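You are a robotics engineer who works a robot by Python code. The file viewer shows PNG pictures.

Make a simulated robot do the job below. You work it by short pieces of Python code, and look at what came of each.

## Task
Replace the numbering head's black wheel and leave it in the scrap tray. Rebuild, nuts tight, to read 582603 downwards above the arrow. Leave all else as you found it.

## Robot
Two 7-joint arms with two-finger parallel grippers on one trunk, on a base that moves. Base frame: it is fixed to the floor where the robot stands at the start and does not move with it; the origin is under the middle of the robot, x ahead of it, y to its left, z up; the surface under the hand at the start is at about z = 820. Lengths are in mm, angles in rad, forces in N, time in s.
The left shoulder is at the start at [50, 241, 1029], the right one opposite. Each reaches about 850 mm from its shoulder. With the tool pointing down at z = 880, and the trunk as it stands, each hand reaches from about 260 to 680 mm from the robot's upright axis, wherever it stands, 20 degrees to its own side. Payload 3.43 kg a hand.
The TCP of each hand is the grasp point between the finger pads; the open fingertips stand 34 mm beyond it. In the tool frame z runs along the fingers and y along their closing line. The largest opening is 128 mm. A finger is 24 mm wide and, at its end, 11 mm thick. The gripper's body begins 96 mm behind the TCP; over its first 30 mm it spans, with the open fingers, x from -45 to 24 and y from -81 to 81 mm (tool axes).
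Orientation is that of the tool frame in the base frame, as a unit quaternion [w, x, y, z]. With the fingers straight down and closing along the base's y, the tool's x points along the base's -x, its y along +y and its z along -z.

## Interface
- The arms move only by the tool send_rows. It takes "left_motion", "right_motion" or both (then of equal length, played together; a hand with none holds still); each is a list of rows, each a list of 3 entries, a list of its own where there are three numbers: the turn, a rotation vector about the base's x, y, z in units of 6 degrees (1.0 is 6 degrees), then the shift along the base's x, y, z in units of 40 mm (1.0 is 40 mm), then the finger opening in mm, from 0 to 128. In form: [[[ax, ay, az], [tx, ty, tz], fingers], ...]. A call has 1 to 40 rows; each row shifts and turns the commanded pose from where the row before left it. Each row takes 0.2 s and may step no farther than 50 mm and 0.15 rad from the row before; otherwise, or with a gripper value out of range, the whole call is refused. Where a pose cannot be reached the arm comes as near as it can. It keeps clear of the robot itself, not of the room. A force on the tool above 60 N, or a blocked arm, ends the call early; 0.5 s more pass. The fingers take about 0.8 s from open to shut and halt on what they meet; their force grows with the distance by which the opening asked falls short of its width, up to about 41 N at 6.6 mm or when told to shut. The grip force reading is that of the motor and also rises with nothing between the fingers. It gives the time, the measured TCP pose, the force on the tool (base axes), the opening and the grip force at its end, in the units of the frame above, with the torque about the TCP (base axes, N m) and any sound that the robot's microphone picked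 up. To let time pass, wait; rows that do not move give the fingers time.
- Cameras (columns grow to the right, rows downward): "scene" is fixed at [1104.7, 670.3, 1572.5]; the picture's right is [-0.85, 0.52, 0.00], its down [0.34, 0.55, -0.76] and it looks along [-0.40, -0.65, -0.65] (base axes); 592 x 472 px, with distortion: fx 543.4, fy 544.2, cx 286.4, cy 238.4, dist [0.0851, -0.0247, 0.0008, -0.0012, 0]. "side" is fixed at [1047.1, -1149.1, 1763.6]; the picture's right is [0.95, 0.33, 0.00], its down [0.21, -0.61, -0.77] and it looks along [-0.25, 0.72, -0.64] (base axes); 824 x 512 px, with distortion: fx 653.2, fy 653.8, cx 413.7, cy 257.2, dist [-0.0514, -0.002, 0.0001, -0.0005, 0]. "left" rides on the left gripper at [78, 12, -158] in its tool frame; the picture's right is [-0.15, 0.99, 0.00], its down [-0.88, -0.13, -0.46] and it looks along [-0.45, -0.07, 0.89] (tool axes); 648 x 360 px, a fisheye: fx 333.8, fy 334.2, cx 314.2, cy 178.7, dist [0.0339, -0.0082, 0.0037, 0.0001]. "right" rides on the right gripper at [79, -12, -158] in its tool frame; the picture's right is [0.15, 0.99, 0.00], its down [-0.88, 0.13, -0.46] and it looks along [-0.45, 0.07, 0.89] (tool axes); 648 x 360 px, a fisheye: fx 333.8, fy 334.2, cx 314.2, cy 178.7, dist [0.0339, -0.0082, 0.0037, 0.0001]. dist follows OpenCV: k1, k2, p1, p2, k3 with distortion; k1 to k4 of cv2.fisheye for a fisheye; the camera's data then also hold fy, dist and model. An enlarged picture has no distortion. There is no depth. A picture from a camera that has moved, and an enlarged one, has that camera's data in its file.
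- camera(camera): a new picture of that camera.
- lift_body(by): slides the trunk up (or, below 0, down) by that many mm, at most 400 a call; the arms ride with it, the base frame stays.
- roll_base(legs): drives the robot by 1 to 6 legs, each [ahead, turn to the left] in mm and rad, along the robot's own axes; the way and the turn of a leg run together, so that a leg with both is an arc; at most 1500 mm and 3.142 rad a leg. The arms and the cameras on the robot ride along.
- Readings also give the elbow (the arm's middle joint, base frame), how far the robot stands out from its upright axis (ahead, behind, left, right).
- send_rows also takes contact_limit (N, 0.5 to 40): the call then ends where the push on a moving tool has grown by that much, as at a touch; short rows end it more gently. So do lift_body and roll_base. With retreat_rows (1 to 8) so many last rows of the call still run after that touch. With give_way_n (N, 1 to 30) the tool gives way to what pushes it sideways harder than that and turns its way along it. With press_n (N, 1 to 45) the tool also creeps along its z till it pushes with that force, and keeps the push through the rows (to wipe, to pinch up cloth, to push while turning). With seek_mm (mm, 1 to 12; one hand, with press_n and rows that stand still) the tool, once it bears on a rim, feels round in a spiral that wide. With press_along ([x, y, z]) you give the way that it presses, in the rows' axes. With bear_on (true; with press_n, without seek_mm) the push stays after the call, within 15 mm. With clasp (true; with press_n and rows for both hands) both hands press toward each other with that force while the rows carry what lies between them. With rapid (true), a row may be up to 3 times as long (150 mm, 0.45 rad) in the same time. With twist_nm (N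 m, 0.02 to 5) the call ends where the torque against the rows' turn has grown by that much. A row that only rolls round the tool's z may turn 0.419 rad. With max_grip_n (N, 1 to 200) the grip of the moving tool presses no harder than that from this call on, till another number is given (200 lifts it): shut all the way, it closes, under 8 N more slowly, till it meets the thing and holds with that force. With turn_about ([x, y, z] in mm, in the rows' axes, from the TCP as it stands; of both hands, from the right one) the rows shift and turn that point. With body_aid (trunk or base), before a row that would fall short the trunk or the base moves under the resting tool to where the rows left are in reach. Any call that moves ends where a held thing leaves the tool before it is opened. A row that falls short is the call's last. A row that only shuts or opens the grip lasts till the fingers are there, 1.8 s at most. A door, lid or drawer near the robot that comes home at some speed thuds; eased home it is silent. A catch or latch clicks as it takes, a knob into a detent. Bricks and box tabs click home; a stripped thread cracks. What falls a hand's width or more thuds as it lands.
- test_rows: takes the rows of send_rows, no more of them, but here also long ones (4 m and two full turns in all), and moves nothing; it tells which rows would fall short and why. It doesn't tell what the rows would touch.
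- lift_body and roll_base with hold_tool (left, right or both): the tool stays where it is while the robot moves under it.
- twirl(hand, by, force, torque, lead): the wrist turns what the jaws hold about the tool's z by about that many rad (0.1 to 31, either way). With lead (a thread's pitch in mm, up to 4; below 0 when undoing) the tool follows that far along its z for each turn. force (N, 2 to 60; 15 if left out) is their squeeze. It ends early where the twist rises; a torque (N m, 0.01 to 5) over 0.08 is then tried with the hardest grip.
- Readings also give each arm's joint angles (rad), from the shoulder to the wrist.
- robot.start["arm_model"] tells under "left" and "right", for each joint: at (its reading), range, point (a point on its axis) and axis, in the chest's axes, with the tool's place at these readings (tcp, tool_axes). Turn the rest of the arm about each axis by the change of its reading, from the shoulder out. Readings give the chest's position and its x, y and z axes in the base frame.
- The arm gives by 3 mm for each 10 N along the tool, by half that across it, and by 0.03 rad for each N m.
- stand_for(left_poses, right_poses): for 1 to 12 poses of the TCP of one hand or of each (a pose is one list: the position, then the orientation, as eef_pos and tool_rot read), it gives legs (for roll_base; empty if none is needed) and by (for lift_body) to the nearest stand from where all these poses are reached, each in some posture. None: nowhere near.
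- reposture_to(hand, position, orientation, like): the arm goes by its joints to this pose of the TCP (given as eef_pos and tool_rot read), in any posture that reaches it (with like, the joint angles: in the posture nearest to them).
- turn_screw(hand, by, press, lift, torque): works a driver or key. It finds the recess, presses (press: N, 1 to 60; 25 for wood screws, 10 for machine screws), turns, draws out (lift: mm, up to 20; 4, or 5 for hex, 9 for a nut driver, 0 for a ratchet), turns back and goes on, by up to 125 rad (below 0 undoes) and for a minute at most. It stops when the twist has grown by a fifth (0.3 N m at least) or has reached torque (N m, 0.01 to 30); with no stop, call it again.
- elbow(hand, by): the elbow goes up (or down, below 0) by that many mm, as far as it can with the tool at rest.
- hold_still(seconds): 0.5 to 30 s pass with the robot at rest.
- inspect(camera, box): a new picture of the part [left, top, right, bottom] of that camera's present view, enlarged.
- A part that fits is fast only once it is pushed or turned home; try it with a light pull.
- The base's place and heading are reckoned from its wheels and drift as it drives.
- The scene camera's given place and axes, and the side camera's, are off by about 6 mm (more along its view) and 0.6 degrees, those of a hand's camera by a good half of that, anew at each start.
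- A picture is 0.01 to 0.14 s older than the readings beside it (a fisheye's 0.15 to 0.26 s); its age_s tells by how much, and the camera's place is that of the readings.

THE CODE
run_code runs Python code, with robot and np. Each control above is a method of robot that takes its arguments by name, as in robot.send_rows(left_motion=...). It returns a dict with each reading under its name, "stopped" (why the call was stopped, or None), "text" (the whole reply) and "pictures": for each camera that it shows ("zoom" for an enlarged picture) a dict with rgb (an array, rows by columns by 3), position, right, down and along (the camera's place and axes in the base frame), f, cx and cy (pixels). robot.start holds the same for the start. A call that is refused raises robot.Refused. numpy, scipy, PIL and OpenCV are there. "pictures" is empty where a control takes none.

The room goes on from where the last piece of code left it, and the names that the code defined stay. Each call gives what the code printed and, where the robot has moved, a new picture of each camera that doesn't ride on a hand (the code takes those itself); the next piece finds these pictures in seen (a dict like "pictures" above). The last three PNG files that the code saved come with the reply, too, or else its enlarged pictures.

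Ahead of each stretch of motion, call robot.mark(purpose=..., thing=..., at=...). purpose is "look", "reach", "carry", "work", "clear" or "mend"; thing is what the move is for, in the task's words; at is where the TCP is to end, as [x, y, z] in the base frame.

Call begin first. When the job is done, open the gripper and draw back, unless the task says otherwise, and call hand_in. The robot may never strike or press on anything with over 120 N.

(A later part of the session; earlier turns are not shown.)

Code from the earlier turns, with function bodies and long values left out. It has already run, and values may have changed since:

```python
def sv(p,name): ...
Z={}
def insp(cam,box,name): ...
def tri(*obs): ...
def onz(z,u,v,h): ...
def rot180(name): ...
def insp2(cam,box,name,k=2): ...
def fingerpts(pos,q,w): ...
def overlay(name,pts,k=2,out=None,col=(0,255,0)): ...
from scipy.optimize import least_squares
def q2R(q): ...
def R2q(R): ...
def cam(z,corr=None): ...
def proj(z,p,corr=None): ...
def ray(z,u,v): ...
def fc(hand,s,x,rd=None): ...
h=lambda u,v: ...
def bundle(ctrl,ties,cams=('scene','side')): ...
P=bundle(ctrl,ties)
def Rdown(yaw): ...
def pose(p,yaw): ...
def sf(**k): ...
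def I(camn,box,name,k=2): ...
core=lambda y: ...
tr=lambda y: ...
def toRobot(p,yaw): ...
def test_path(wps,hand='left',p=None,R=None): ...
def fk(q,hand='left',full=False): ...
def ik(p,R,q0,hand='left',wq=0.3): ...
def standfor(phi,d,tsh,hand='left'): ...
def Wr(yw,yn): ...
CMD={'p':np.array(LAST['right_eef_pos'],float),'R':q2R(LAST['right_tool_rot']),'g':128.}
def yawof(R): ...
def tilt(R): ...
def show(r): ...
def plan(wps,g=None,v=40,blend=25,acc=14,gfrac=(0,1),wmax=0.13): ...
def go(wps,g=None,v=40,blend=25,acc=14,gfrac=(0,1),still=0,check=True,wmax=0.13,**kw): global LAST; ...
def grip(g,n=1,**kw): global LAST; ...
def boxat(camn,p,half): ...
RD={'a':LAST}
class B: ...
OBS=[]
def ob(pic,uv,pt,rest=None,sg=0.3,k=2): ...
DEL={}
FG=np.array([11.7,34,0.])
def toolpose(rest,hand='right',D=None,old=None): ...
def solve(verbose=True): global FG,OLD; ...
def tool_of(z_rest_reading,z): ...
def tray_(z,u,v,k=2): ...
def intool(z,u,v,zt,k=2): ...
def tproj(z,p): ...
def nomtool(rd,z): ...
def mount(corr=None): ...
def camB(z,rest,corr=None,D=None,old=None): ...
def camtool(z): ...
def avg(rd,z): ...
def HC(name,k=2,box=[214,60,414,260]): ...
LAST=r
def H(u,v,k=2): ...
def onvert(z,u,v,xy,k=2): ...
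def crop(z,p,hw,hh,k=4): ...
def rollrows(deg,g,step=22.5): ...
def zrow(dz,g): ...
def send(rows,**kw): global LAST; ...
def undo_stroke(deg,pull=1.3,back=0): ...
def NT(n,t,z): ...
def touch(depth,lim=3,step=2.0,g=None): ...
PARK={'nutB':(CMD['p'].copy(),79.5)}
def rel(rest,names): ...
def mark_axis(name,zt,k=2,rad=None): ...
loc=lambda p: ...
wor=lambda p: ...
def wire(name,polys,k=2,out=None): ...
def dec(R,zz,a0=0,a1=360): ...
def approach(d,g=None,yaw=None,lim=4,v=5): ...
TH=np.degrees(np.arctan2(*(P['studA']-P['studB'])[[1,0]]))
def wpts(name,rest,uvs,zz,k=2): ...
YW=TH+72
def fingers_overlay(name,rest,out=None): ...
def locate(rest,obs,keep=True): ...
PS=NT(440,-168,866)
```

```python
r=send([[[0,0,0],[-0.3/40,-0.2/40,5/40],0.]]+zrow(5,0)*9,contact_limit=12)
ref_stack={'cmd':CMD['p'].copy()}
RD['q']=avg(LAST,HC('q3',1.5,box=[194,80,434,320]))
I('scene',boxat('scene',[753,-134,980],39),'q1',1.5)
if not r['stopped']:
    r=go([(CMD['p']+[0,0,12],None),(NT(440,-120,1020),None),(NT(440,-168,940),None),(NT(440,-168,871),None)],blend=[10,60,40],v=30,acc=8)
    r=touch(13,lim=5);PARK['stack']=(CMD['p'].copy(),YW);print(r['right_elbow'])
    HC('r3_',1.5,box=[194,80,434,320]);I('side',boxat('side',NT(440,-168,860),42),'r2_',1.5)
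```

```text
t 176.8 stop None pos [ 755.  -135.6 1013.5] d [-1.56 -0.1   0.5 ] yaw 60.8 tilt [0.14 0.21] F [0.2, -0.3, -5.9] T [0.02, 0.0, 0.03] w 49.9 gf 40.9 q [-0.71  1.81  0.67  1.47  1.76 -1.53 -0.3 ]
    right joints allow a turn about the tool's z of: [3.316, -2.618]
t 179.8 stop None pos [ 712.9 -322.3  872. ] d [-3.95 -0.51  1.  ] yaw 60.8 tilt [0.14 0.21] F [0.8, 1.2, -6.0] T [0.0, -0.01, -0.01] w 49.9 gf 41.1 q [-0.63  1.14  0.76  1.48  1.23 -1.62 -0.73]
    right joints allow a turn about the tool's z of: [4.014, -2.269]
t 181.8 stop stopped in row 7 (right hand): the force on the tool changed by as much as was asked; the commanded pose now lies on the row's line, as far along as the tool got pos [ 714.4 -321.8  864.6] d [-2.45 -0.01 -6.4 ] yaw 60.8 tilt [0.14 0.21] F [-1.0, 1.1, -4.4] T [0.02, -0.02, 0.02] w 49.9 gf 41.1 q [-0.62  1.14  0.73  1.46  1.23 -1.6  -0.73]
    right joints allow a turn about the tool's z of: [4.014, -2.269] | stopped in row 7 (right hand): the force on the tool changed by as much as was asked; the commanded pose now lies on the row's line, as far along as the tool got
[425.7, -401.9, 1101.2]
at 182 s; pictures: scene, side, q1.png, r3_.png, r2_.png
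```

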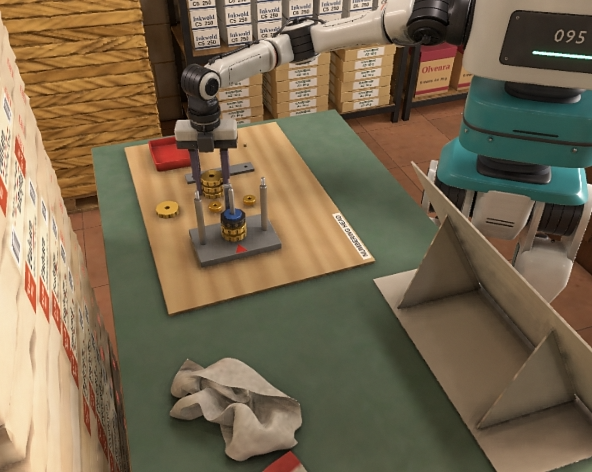

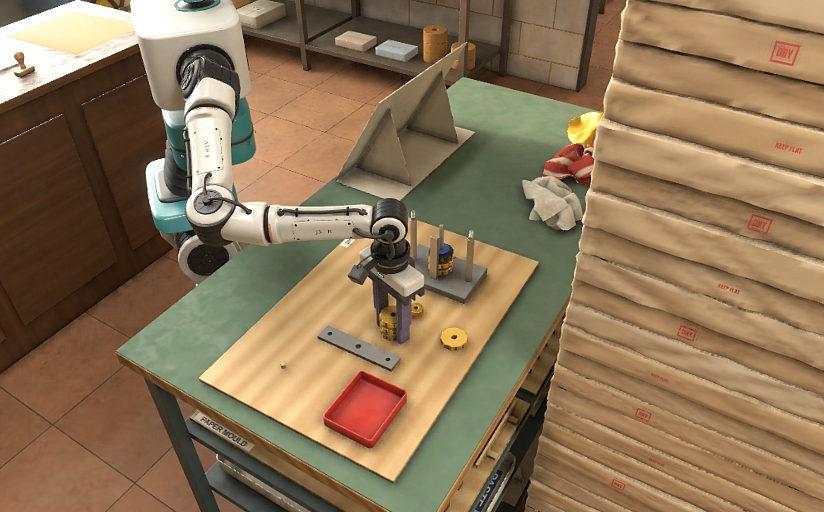

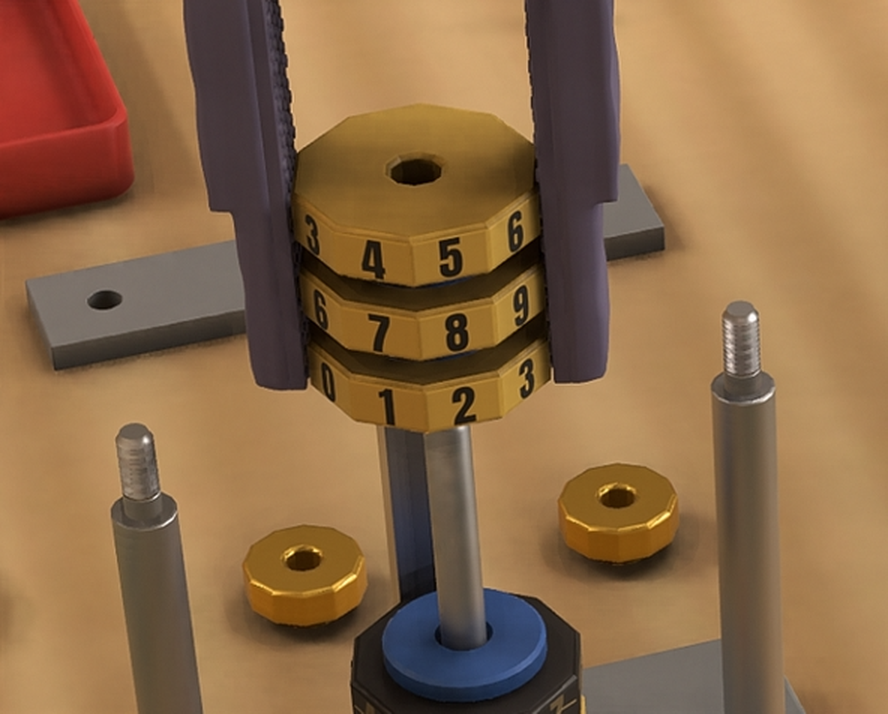

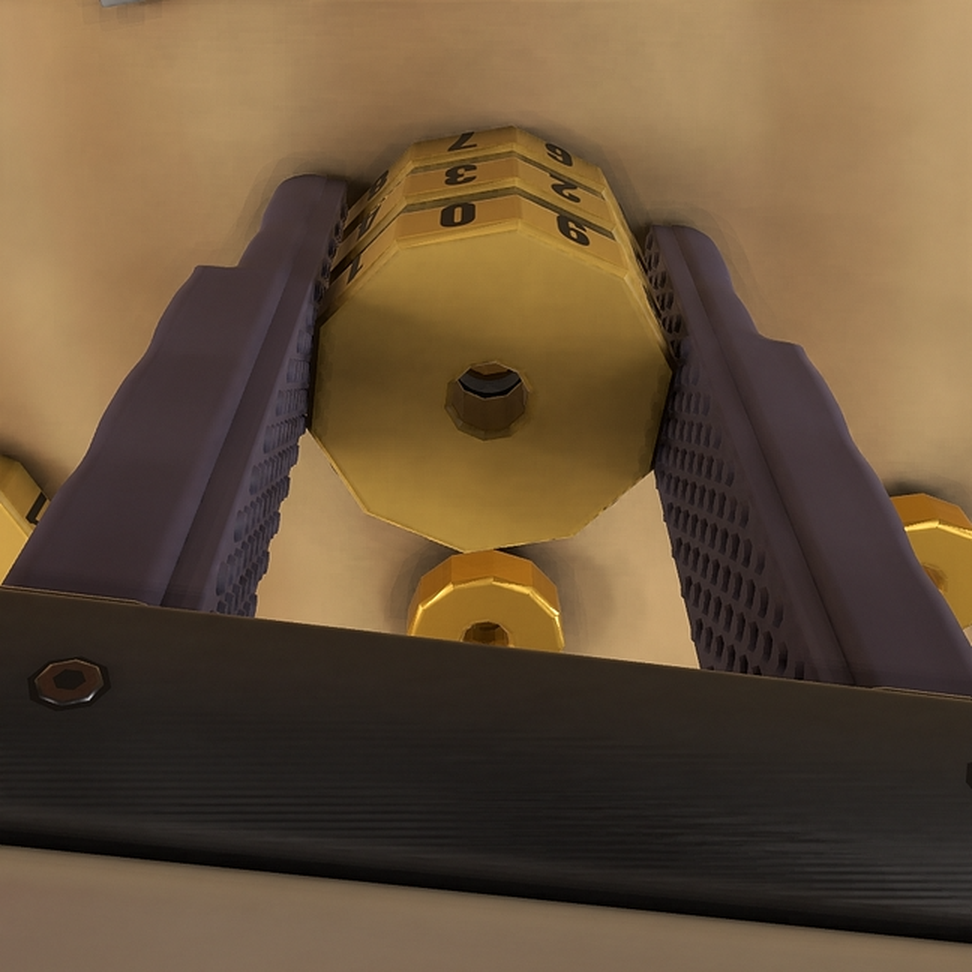

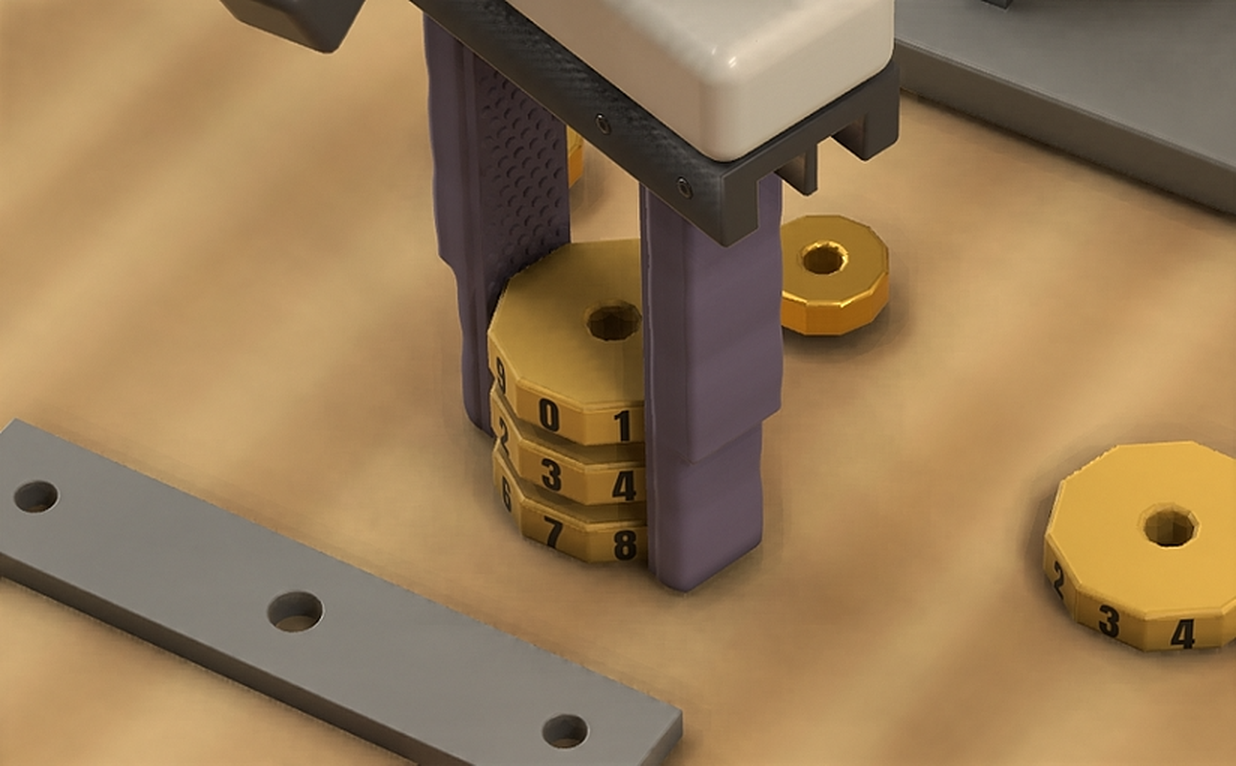

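```python
robot.mark(purpose="clear",thing="three wheels above the black wheel",at=[717,-322,930])
r=send(zrow(-0.6,0)+zrow(0,60))
HC('s3',1.5,box=[194,80,434,320])
robot.mark(purpose="reach",thing="blue washer on the black wheel",at=[753,-134,935.5])
r=go([(CMD['p']+[0,0,75],None),(NT(440,-90,1030),None),([755.8,-135.3,1035],None),([755.8,-135.3,950],None)],g=44,blend=[20,50,25],gfrac=(.25,1))
print(r['right_elbow'])
RD['t']=avg(LAST,HC('t3'))
I('scene',boxat('scene',[753,-134,925],39),'t1',2);I('side',boxat('side',[753,-134,925],42),'t2',2)
```

```text
t 183.4 stop None pos [ 714.8 -321.2  863. ] d [-2.05  0.59 -0.5 ] yaw 61.1 tilt [0.2  0.12] F [1.3, 0.2, 0.7] T [-0.05, -0.09, 0.04] w 59.9 gf 0.9 q [-0.62  1.14  0.72  1.46  1.22 -1.59 -0.73]
    right joints allow a turn about the tool's z of: [4.014, -2.269]
t 186.4 stop None pos [ 753.9 -137.   948.5] d [-1.9 -1.7 -1.5] yaw 60.9 tilt [0.3  0.17] F [0.7, 0.4, -0.4] T [-0.01, -0.02, 0.0] w 44.1 gf 0.1 q [-0.84  1.79  0.63  1.49  1.75 -1.36 -0.29]
    right joints allow a turn about the tool's z of: [3.316, -2.618]
[528.7, -332.6, 1242.4]
at 186 s; pictures: scene, side, t3.png, t1.png, t2.png
```

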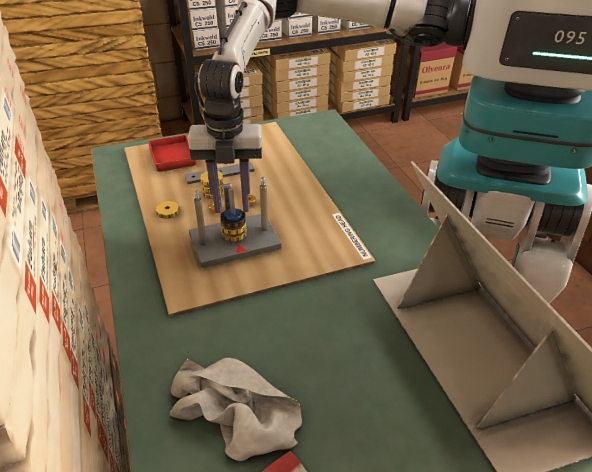

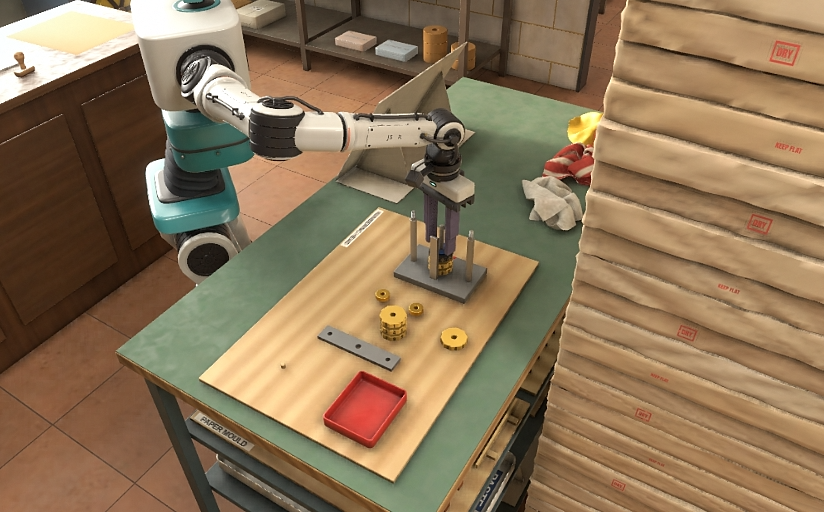

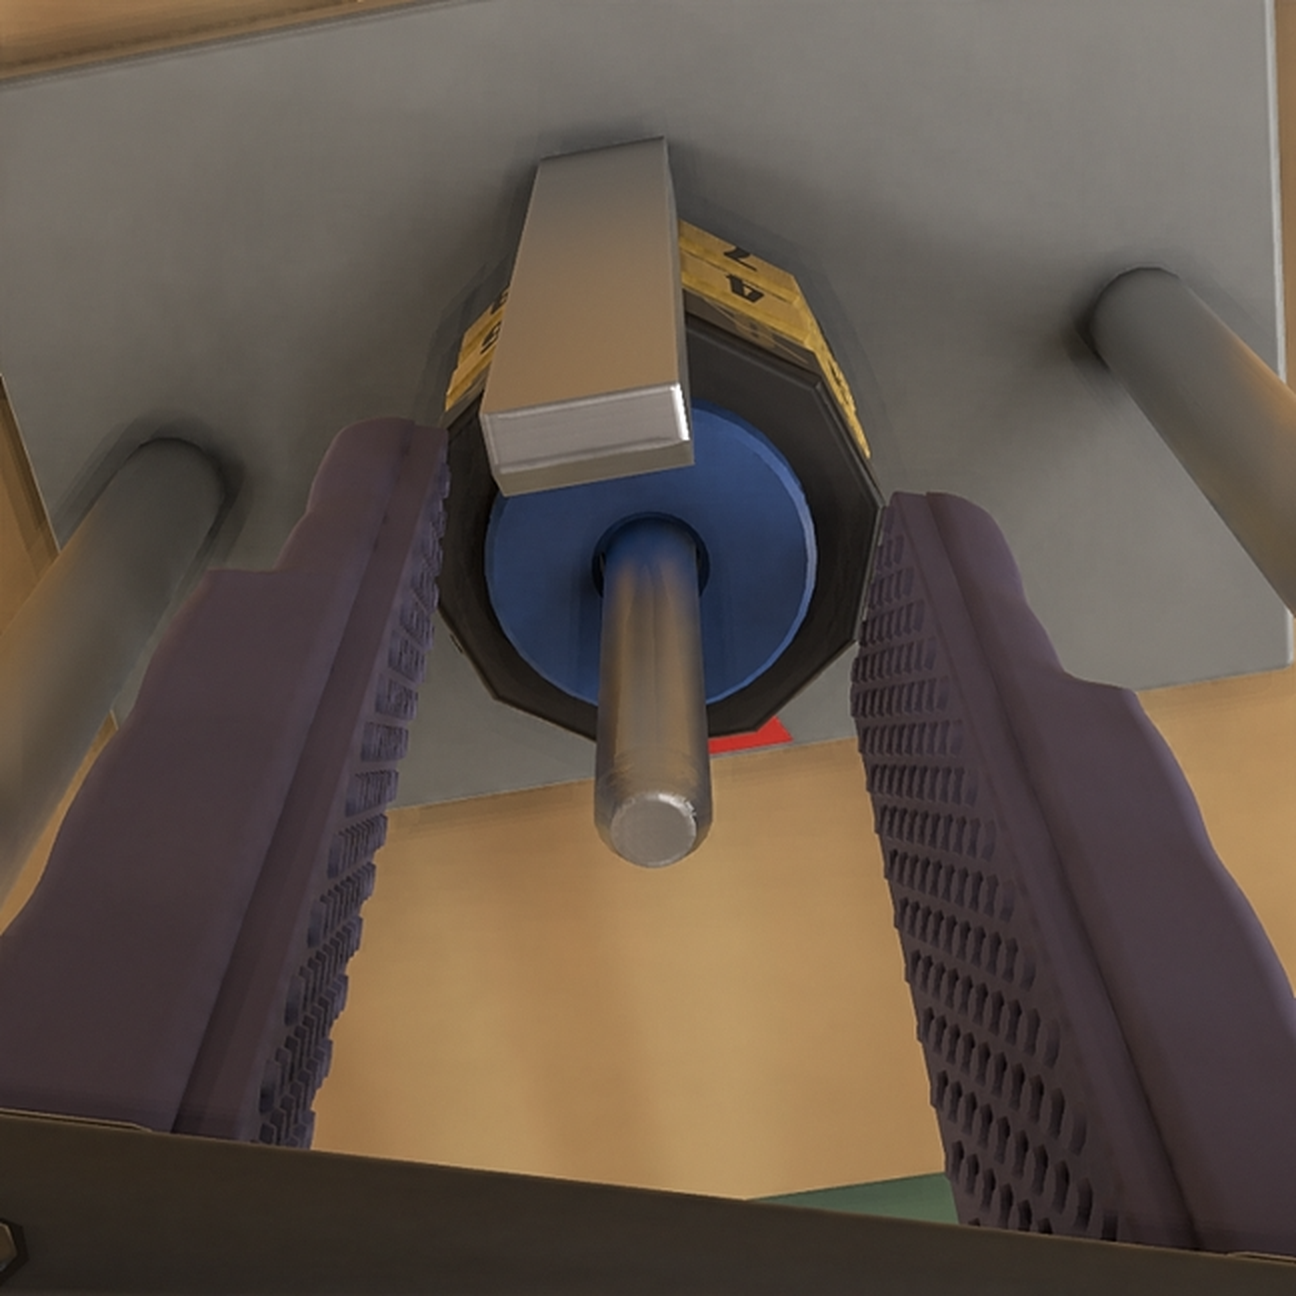

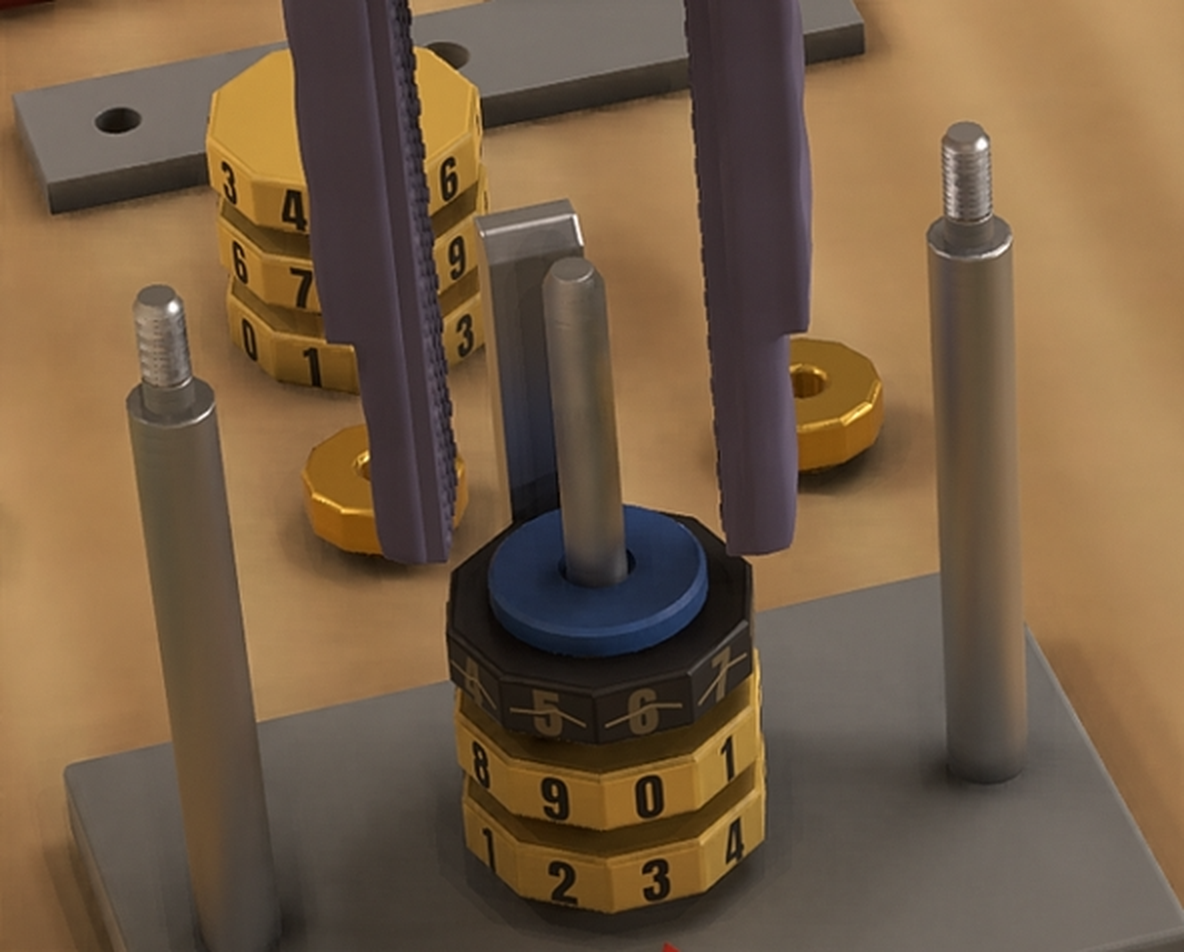

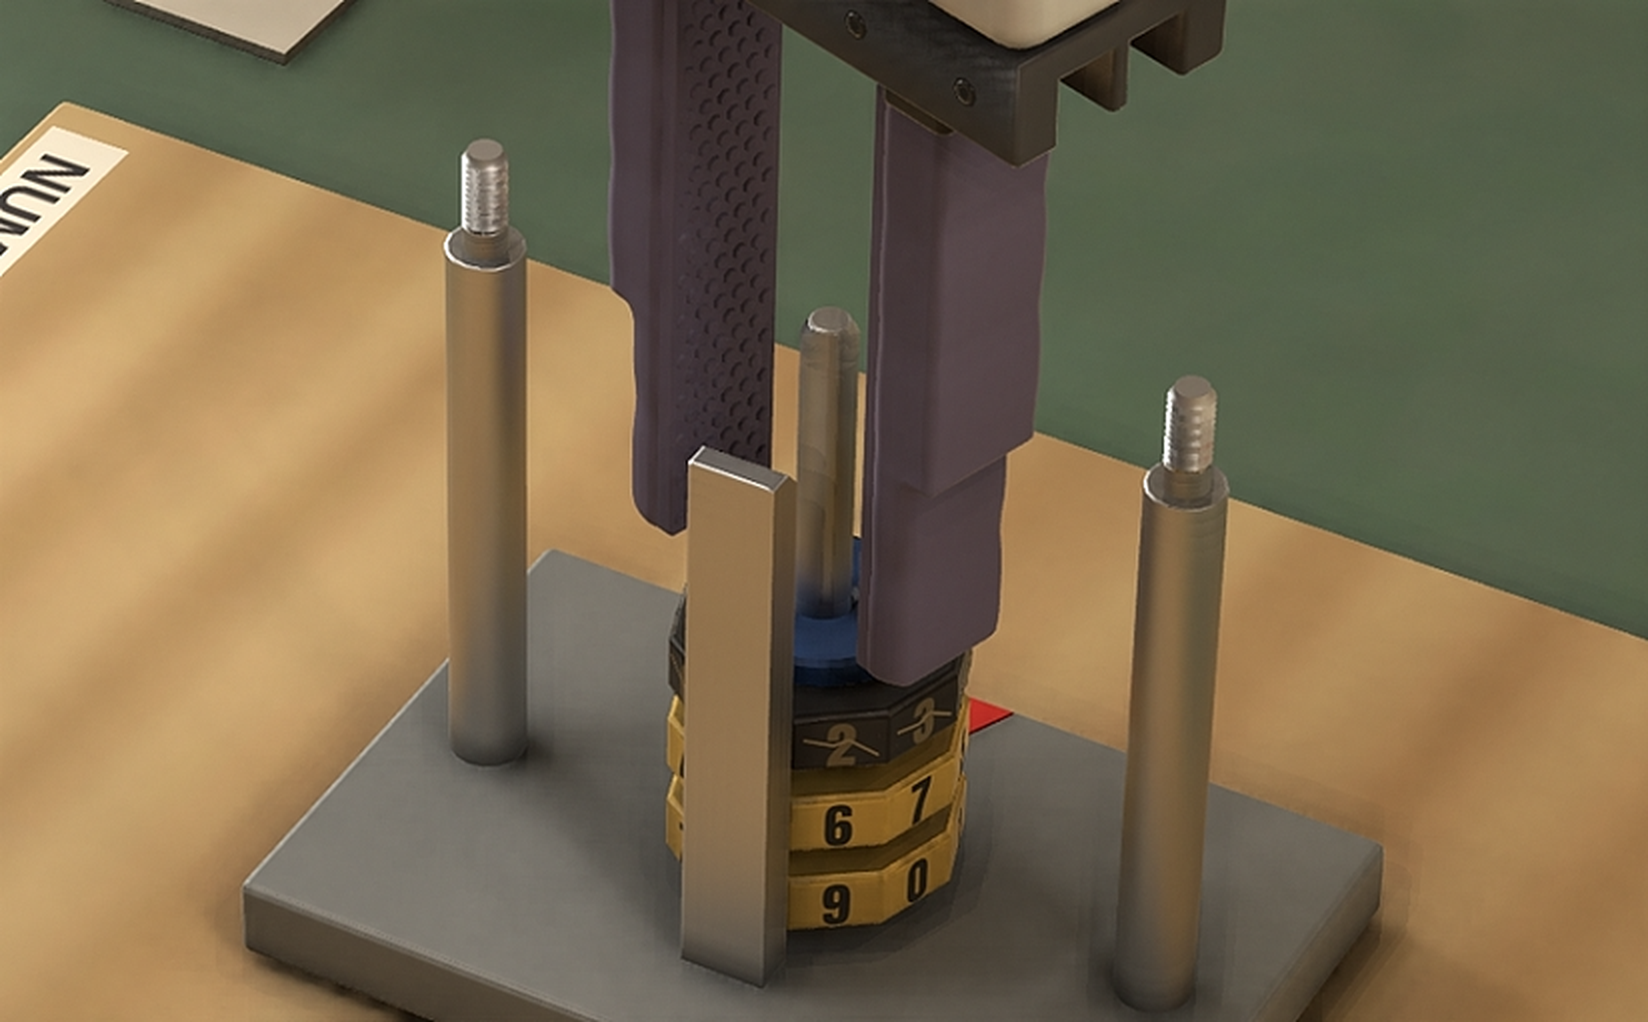

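```python
locate('t',[('t3',(653,829),'pin'),('t3',(481,414),'k+'),('t3',(681,383),'k-'),('t3',(541,158),'kb+'),('t3',(666,137),'kb-'),('t3',(1292,662),'b-+'),('t1',(446,562),(-1,-1)),('t1',(727,555),(1,-1)),('t2',(672,535),(1,1)),('t2',(858,664),(-1,1))])
p2,R2=rel('t',['pin'])
V=wpts('t3','t',[(485,560),(817,555),(594,560),(710,560)],906);print(V,np.linalg.norm(V[0]-V[1]),np.linalg.norm(V[2]-V[3]),(V[0]+V[1])/2)
v=wor([25.9*np.cos(np.radians(72)),25.9*np.sin(np.radians(72)),0])
print('black top/bottom',onvert(Z['t1'],594,690,v[:2]),onvert(Z['t1'],596,744,v[:2]))
print('washer top centre',onvert(Z['t1'],597,569,P['pin'][:2]))
d=P['pin']-p2;d[2]=901.8+34-p2[2];print(d)
```

```text
res mm [ 0.44 -0.01  0.36 -0.04  0.42 -0.1   0.4   0.08  0.17  0.12  0.09 -0.06
  0.57  0.07  0.74  0.09 -0.3  -0.06 -0.18 -0.19]
true tool [ 751.94 -136.99  948.16] yaw 60.8 [0.32 0.06] cmd [ 755.8 -135.3  950. ]
pin [ 753.12 -134.15  965.65] in tool [ -3.14   0.42 -17.48] minus tool [ 1.18  2.85 17.49]
[[ 769.97 -140.93  906.  ]
 [ 736.36 -128.59  906.  ]
 [ 759.   -136.7   906.  ]
 [ 747.32 -132.2   906.  ]] 35.80943932911587 12.518230765666148 [ 753.16 -134.76  906.  ]
black top/bottom [ 765.58 -111.45  900.74] [ 765.98 -111.62  889.51]
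washer top centre [ 753.25 -134.2   905.6 ]
[  1.18   2.85 -12.36]
at 186 s; pictures: none, as the robot has not moved
```

```python
print([(proj(Z['t1'],P[n])+.5)*2-.5 for n in('studA','studB','pin')],[(proj(Z['t2'],P[n])+.5)*2-.5 for n in('studA','studB','pin')])
r=approach([1.0,2.4,-12.2],g=41,lim=3,v=3.5)
RD['u']=avg(LAST,HC('u3'))
I('scene',boxat('scene',[753,-134,925],39),'u1',2)
```

```text
[array([156.3 , 294.37]), array([963.17, 130.99]), array([572.34, 268.99])] [array([1192.49,  386.64]), array([485.85, 150.13]), array([830.14, 318.97])]
t 187.9 stop None pos [ 754.6 -132.5  935.4] d [-2.2  0.4 -2.4] yaw 60.9 tilt [0.3  0.17] F [-0.2, 1.1, -0.2] T [-0.04, -0.02, -0.03] w 40.9 gf 0.1 q [-0.86  1.83  0.59  1.48  1.77 -1.3  -0.29]
    right joints allow a turn about the tool's z of: [3.316, -2.618]
at 188 s; pictures: scene, side, u3.png, u1.png
```

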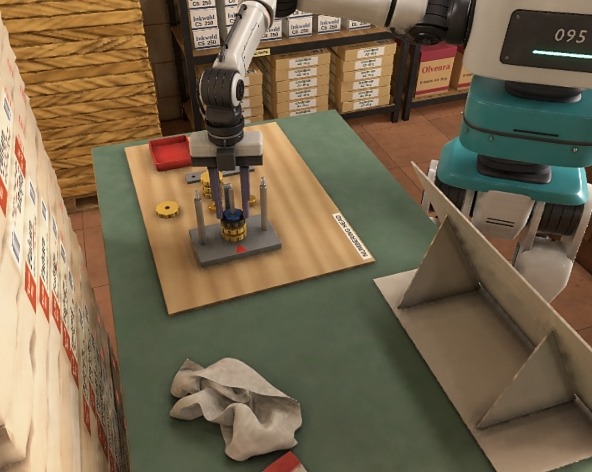

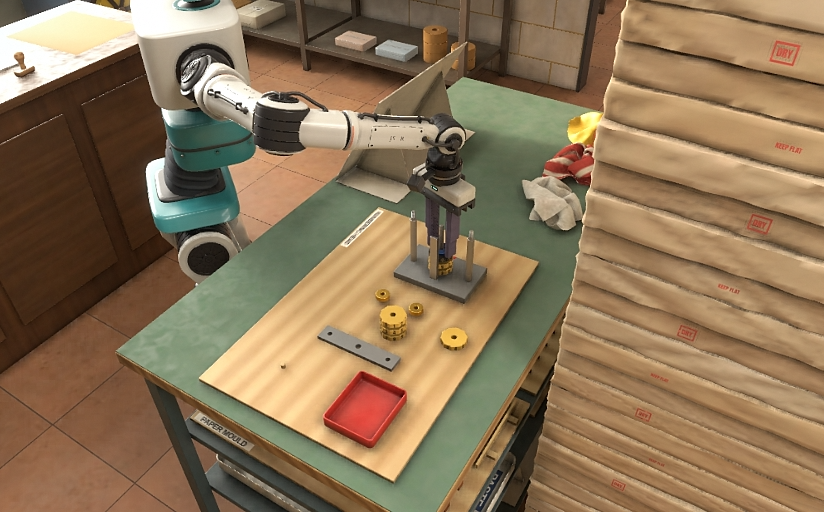

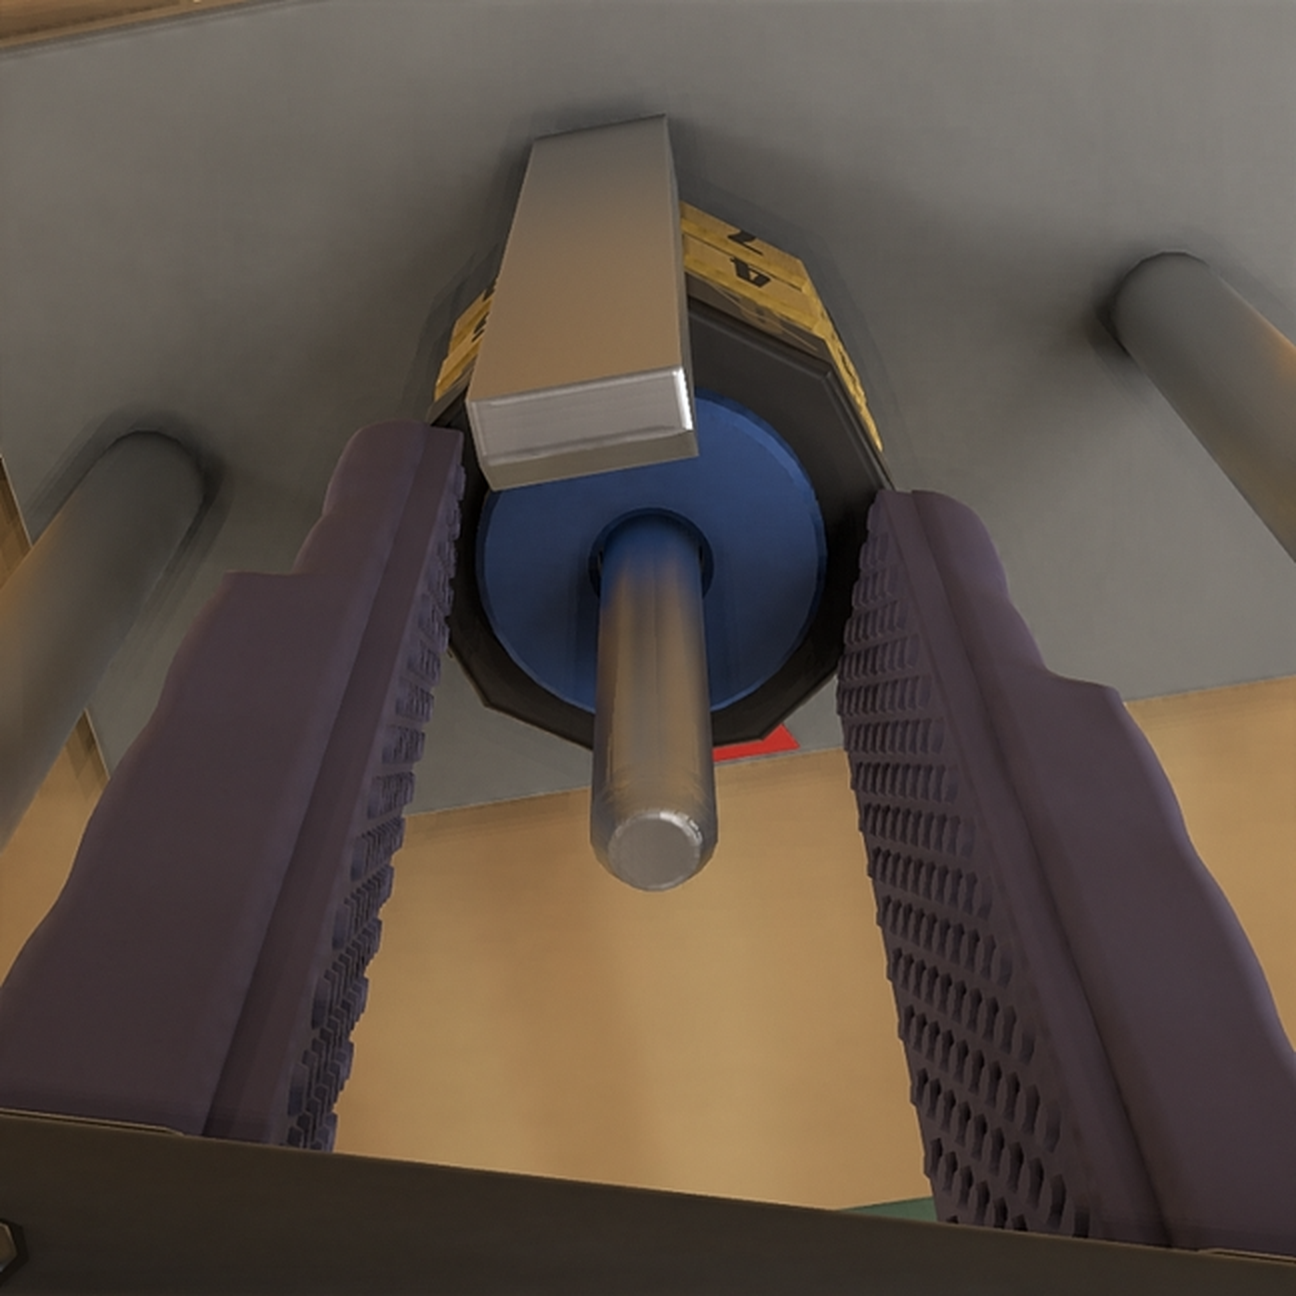

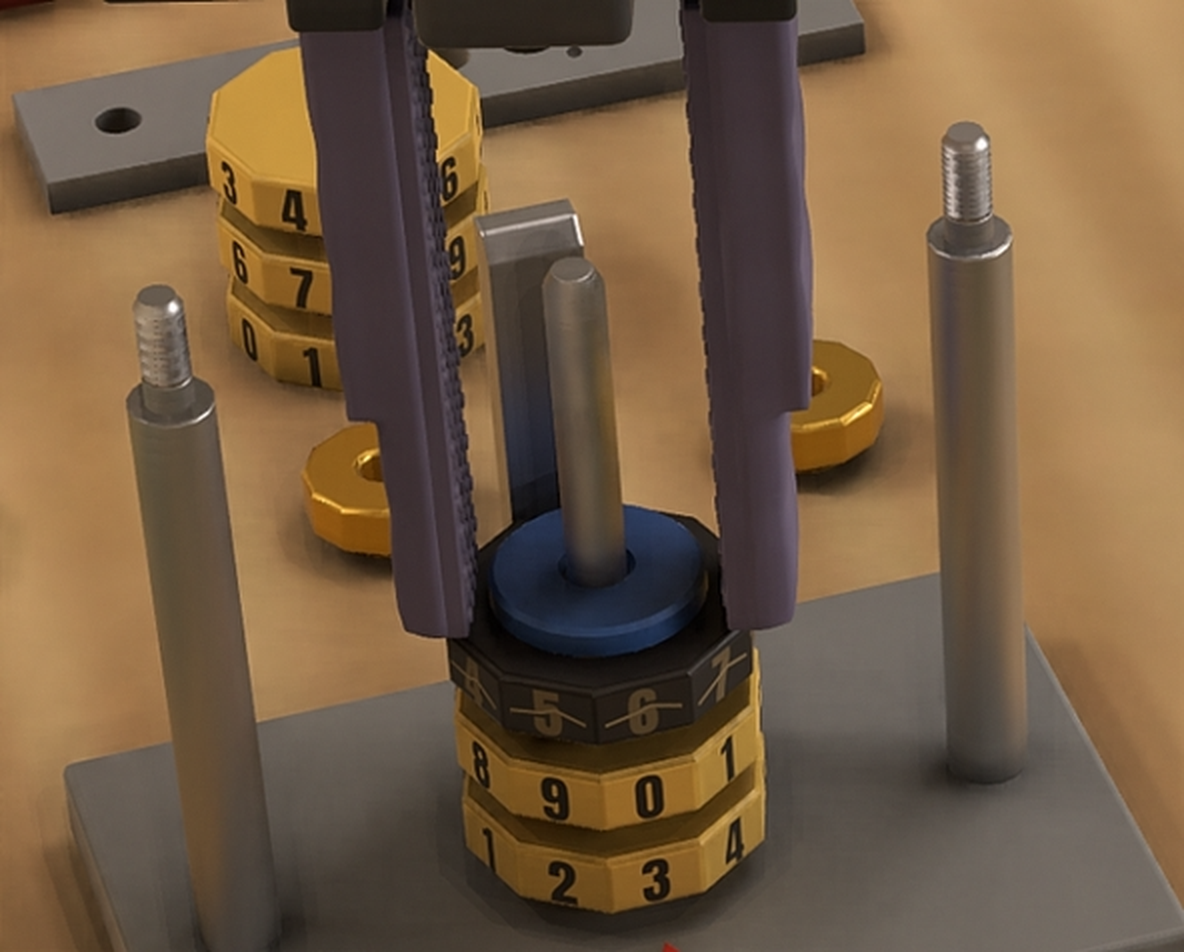

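```python
locate('u',[('u3',(654,850),'pin'),('u3',(467,402),'k+'),('u3',(683,367),'k-'),('u3',(533,141),'kb+'),('u3',(666,114),'kb-'),('u1',(468,637),(-1,-1)),('u1',(729,629),(1,-1))])
p2,R2=rel('u',['pin'])
print('tips z',p2[2]-34)
```

```text
res mm [ 0.12  0.08  0.09 -0.09  0.24 -0.05  0.36 -0.32 -0.05  0.33  0.32 -0.13
  0.38  0.07]
true tool [ 753.24 -132.6   936.34] yaw 60.9 [0.31 0.11] cmd [ 756.8 -132.9  937.8]
pin [ 753.12 -134.15  965.65] in tool [  1.3   -0.52 -29.31] minus tool [-0.12 -1.55 29.3 ]
tips z 902.3429521050367
at 188 s; pictures: none, as the robot has not moved
```

```python
GW=31.5
r=send([[[0,0,0],[0,-0.7/40,-0.8/40],41.]]+zrow(0,GW)*3)
pW_cmd=CMD['p'].copy()
robot.mark(purpose="carry",thing="blue washer",at=[834,-307,876])
r=send(zrow(3,GW)+zrow(5,GW)*14,contact_limit=8)
RD['v']=avg(LAST,HC('v3'))
I('scene',boxat('scene',[753,-134,955],39),'v1',2)
```

```text
t 189.3 stop None pos [ 752.  -134.1  936.3] d [-4.8 -0.5 -0.7] yaw 60.9 tilt [0.26 0.02] F [-0.2, 0.2, 0.0] T [0.0, -0.02, -0.02] w 33.7 gf 11.7 q [-0.86  1.82  0.58  1.49  1.77 -1.29 -0.29]
    right_mean force: [0.09, 0.18, 0.32] | right joints allow a turn about the tool's z of: [3.316, -2.618]
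t 192.8 stop None pos [ 753.7 -132.3 1010.2] d [-3.1  1.3  0.2] yaw 60.9 tilt [0.26 0.02] F [-0.7, -0.3, -0.1] T [0.02, 0.02, 0.01] w 33.7 gf 12.5 q [-0.69  1.82  0.62  1.48  1.78 -1.5  -0.29]
    right joints allow a turn about the tool's z of: [3.316, -2.618]
at 193 s; pictures: scene, side, v3.png, v1.png
```

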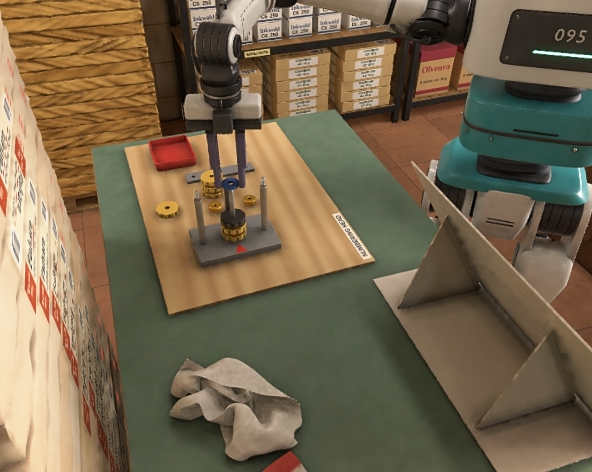

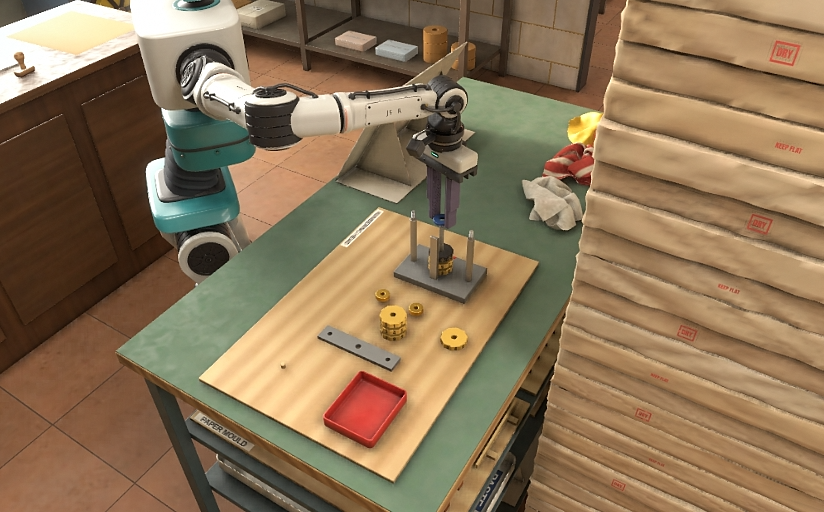

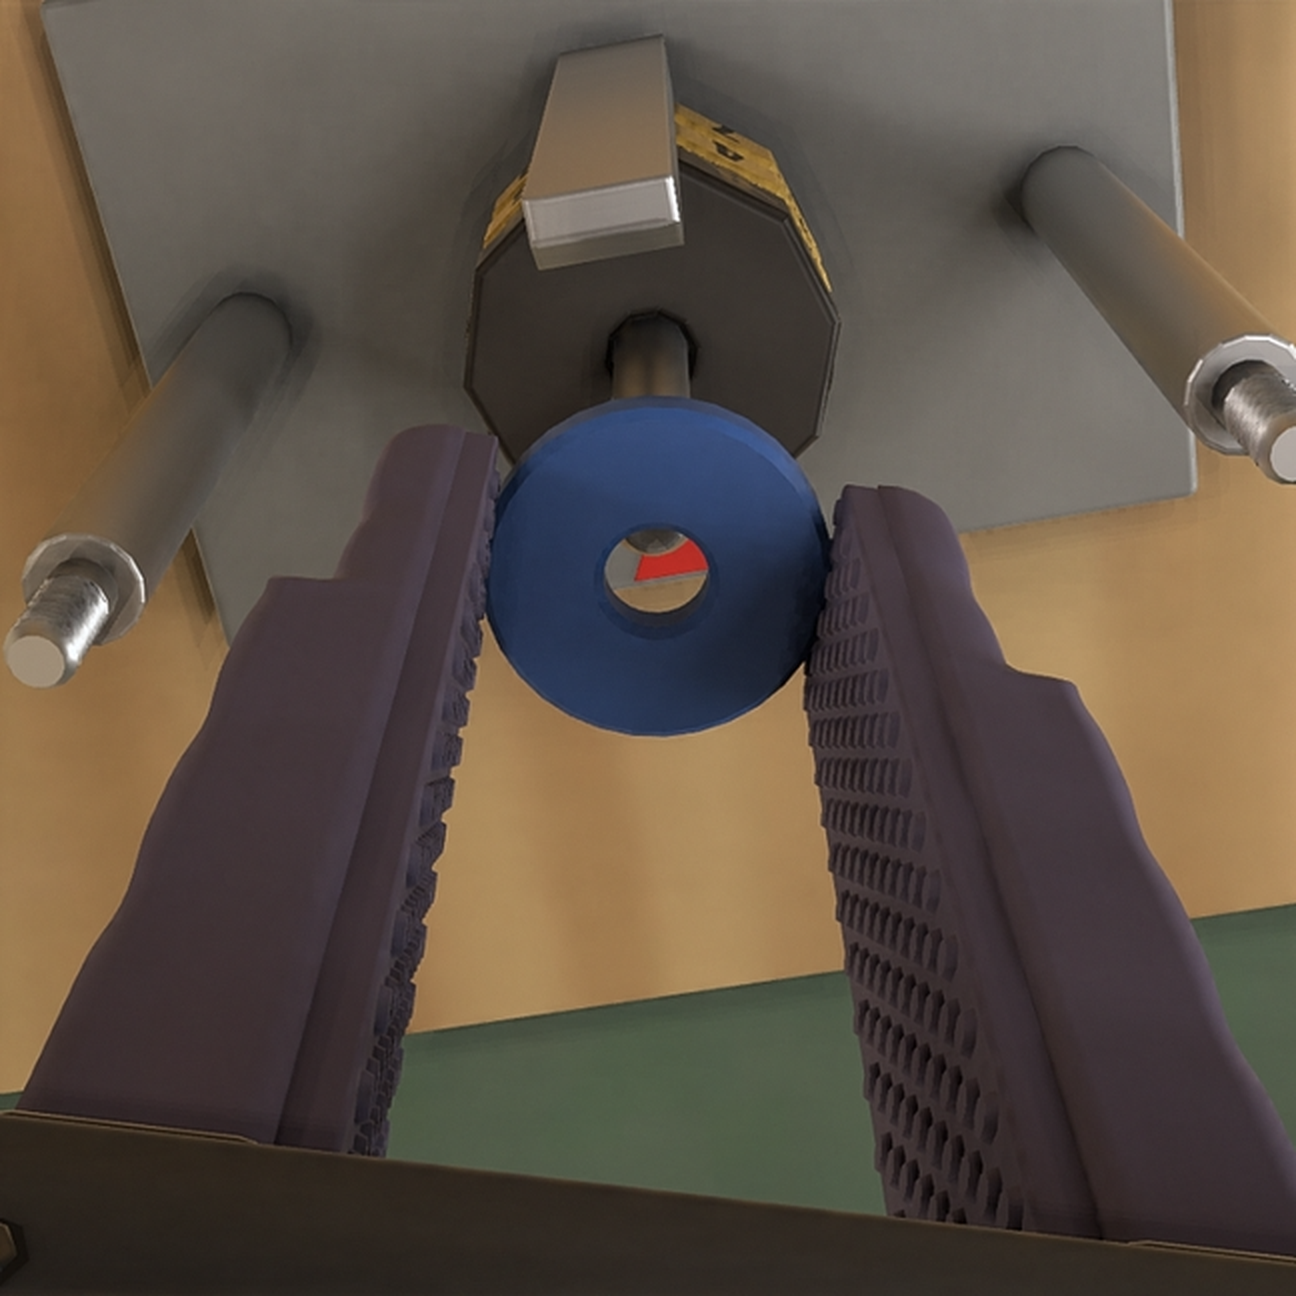

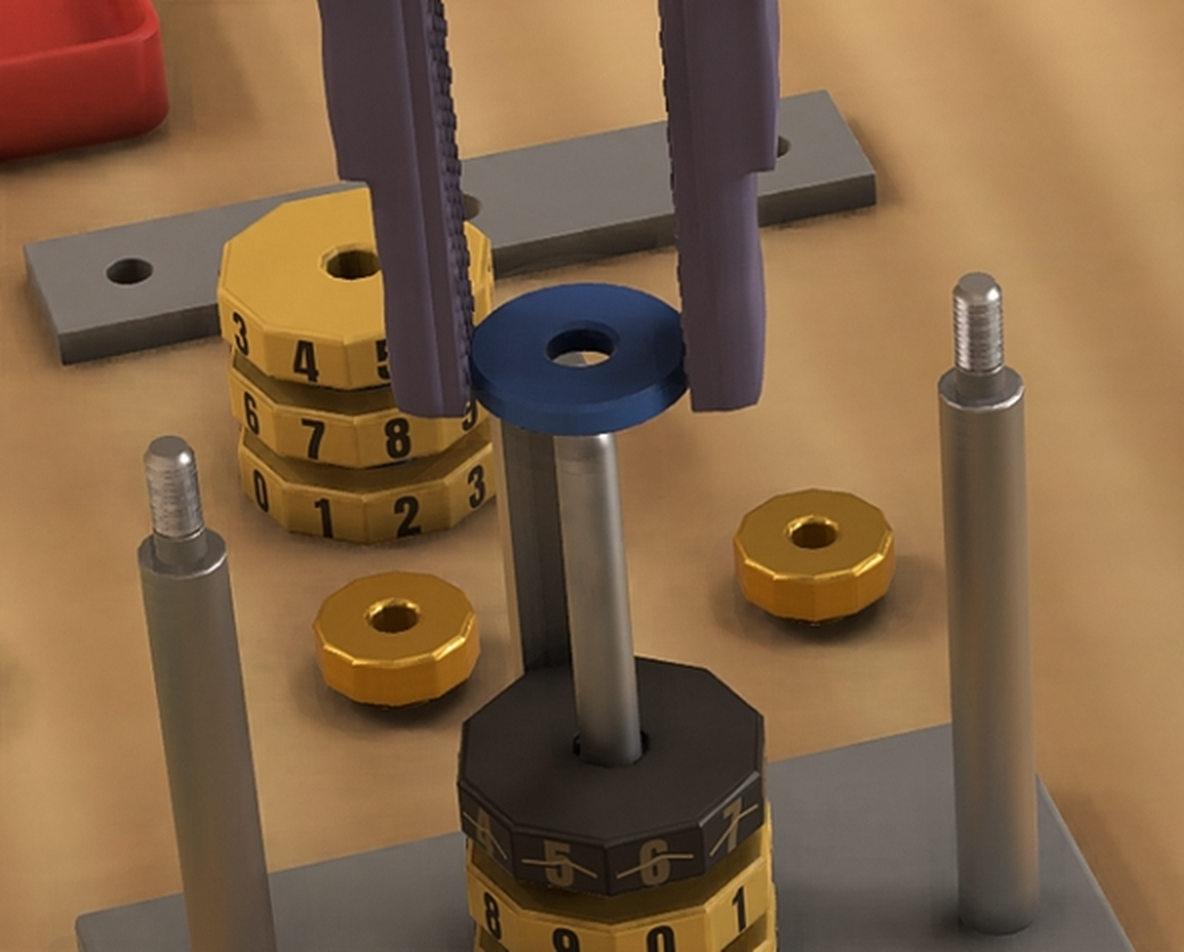

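```python
print(P['spare'])
sp=np.array([834.0,-307.0,841.3])
r=go([(CMD['p']+[0,0,12],None),(NT(480,-70,1020),None),([sp[0]+2.8,sp[1]+0.3,940],None),([sp[0]+2.8,sp[1]+0.3,883],None)],blend=[10,50,35])
print(r['right_elbow'])
RD['w']=avg(LAST,HC('w3'))
I('scene',boxat('scene',sp+[0,0,8],39),'w1',2);I('side',boxat('side',sp+[0,0,8],42),'w2',2)
```

```text
[ 833.87 -306.55  841.  ]
t 195.3 stop None pos [ 833.2 -308.3  883. ] d [-3.6 -1.6  0. ] yaw 60.9 tilt [0.26 0.02] F [-0.7, 0.0, 0.3] T [0.0, 0.02, -0.02] w 33.7 gf 11.7 q [-1.15  1.99  0.16  0.74  2.53 -1.11 -1.13]
    right joints allow a turn about the tool's z of: [4.189, -1.92]
[557.7, -280.9, 1238.3]
at 195 s; pictures: scene, side, w3.png, w1.png, w2.png
```

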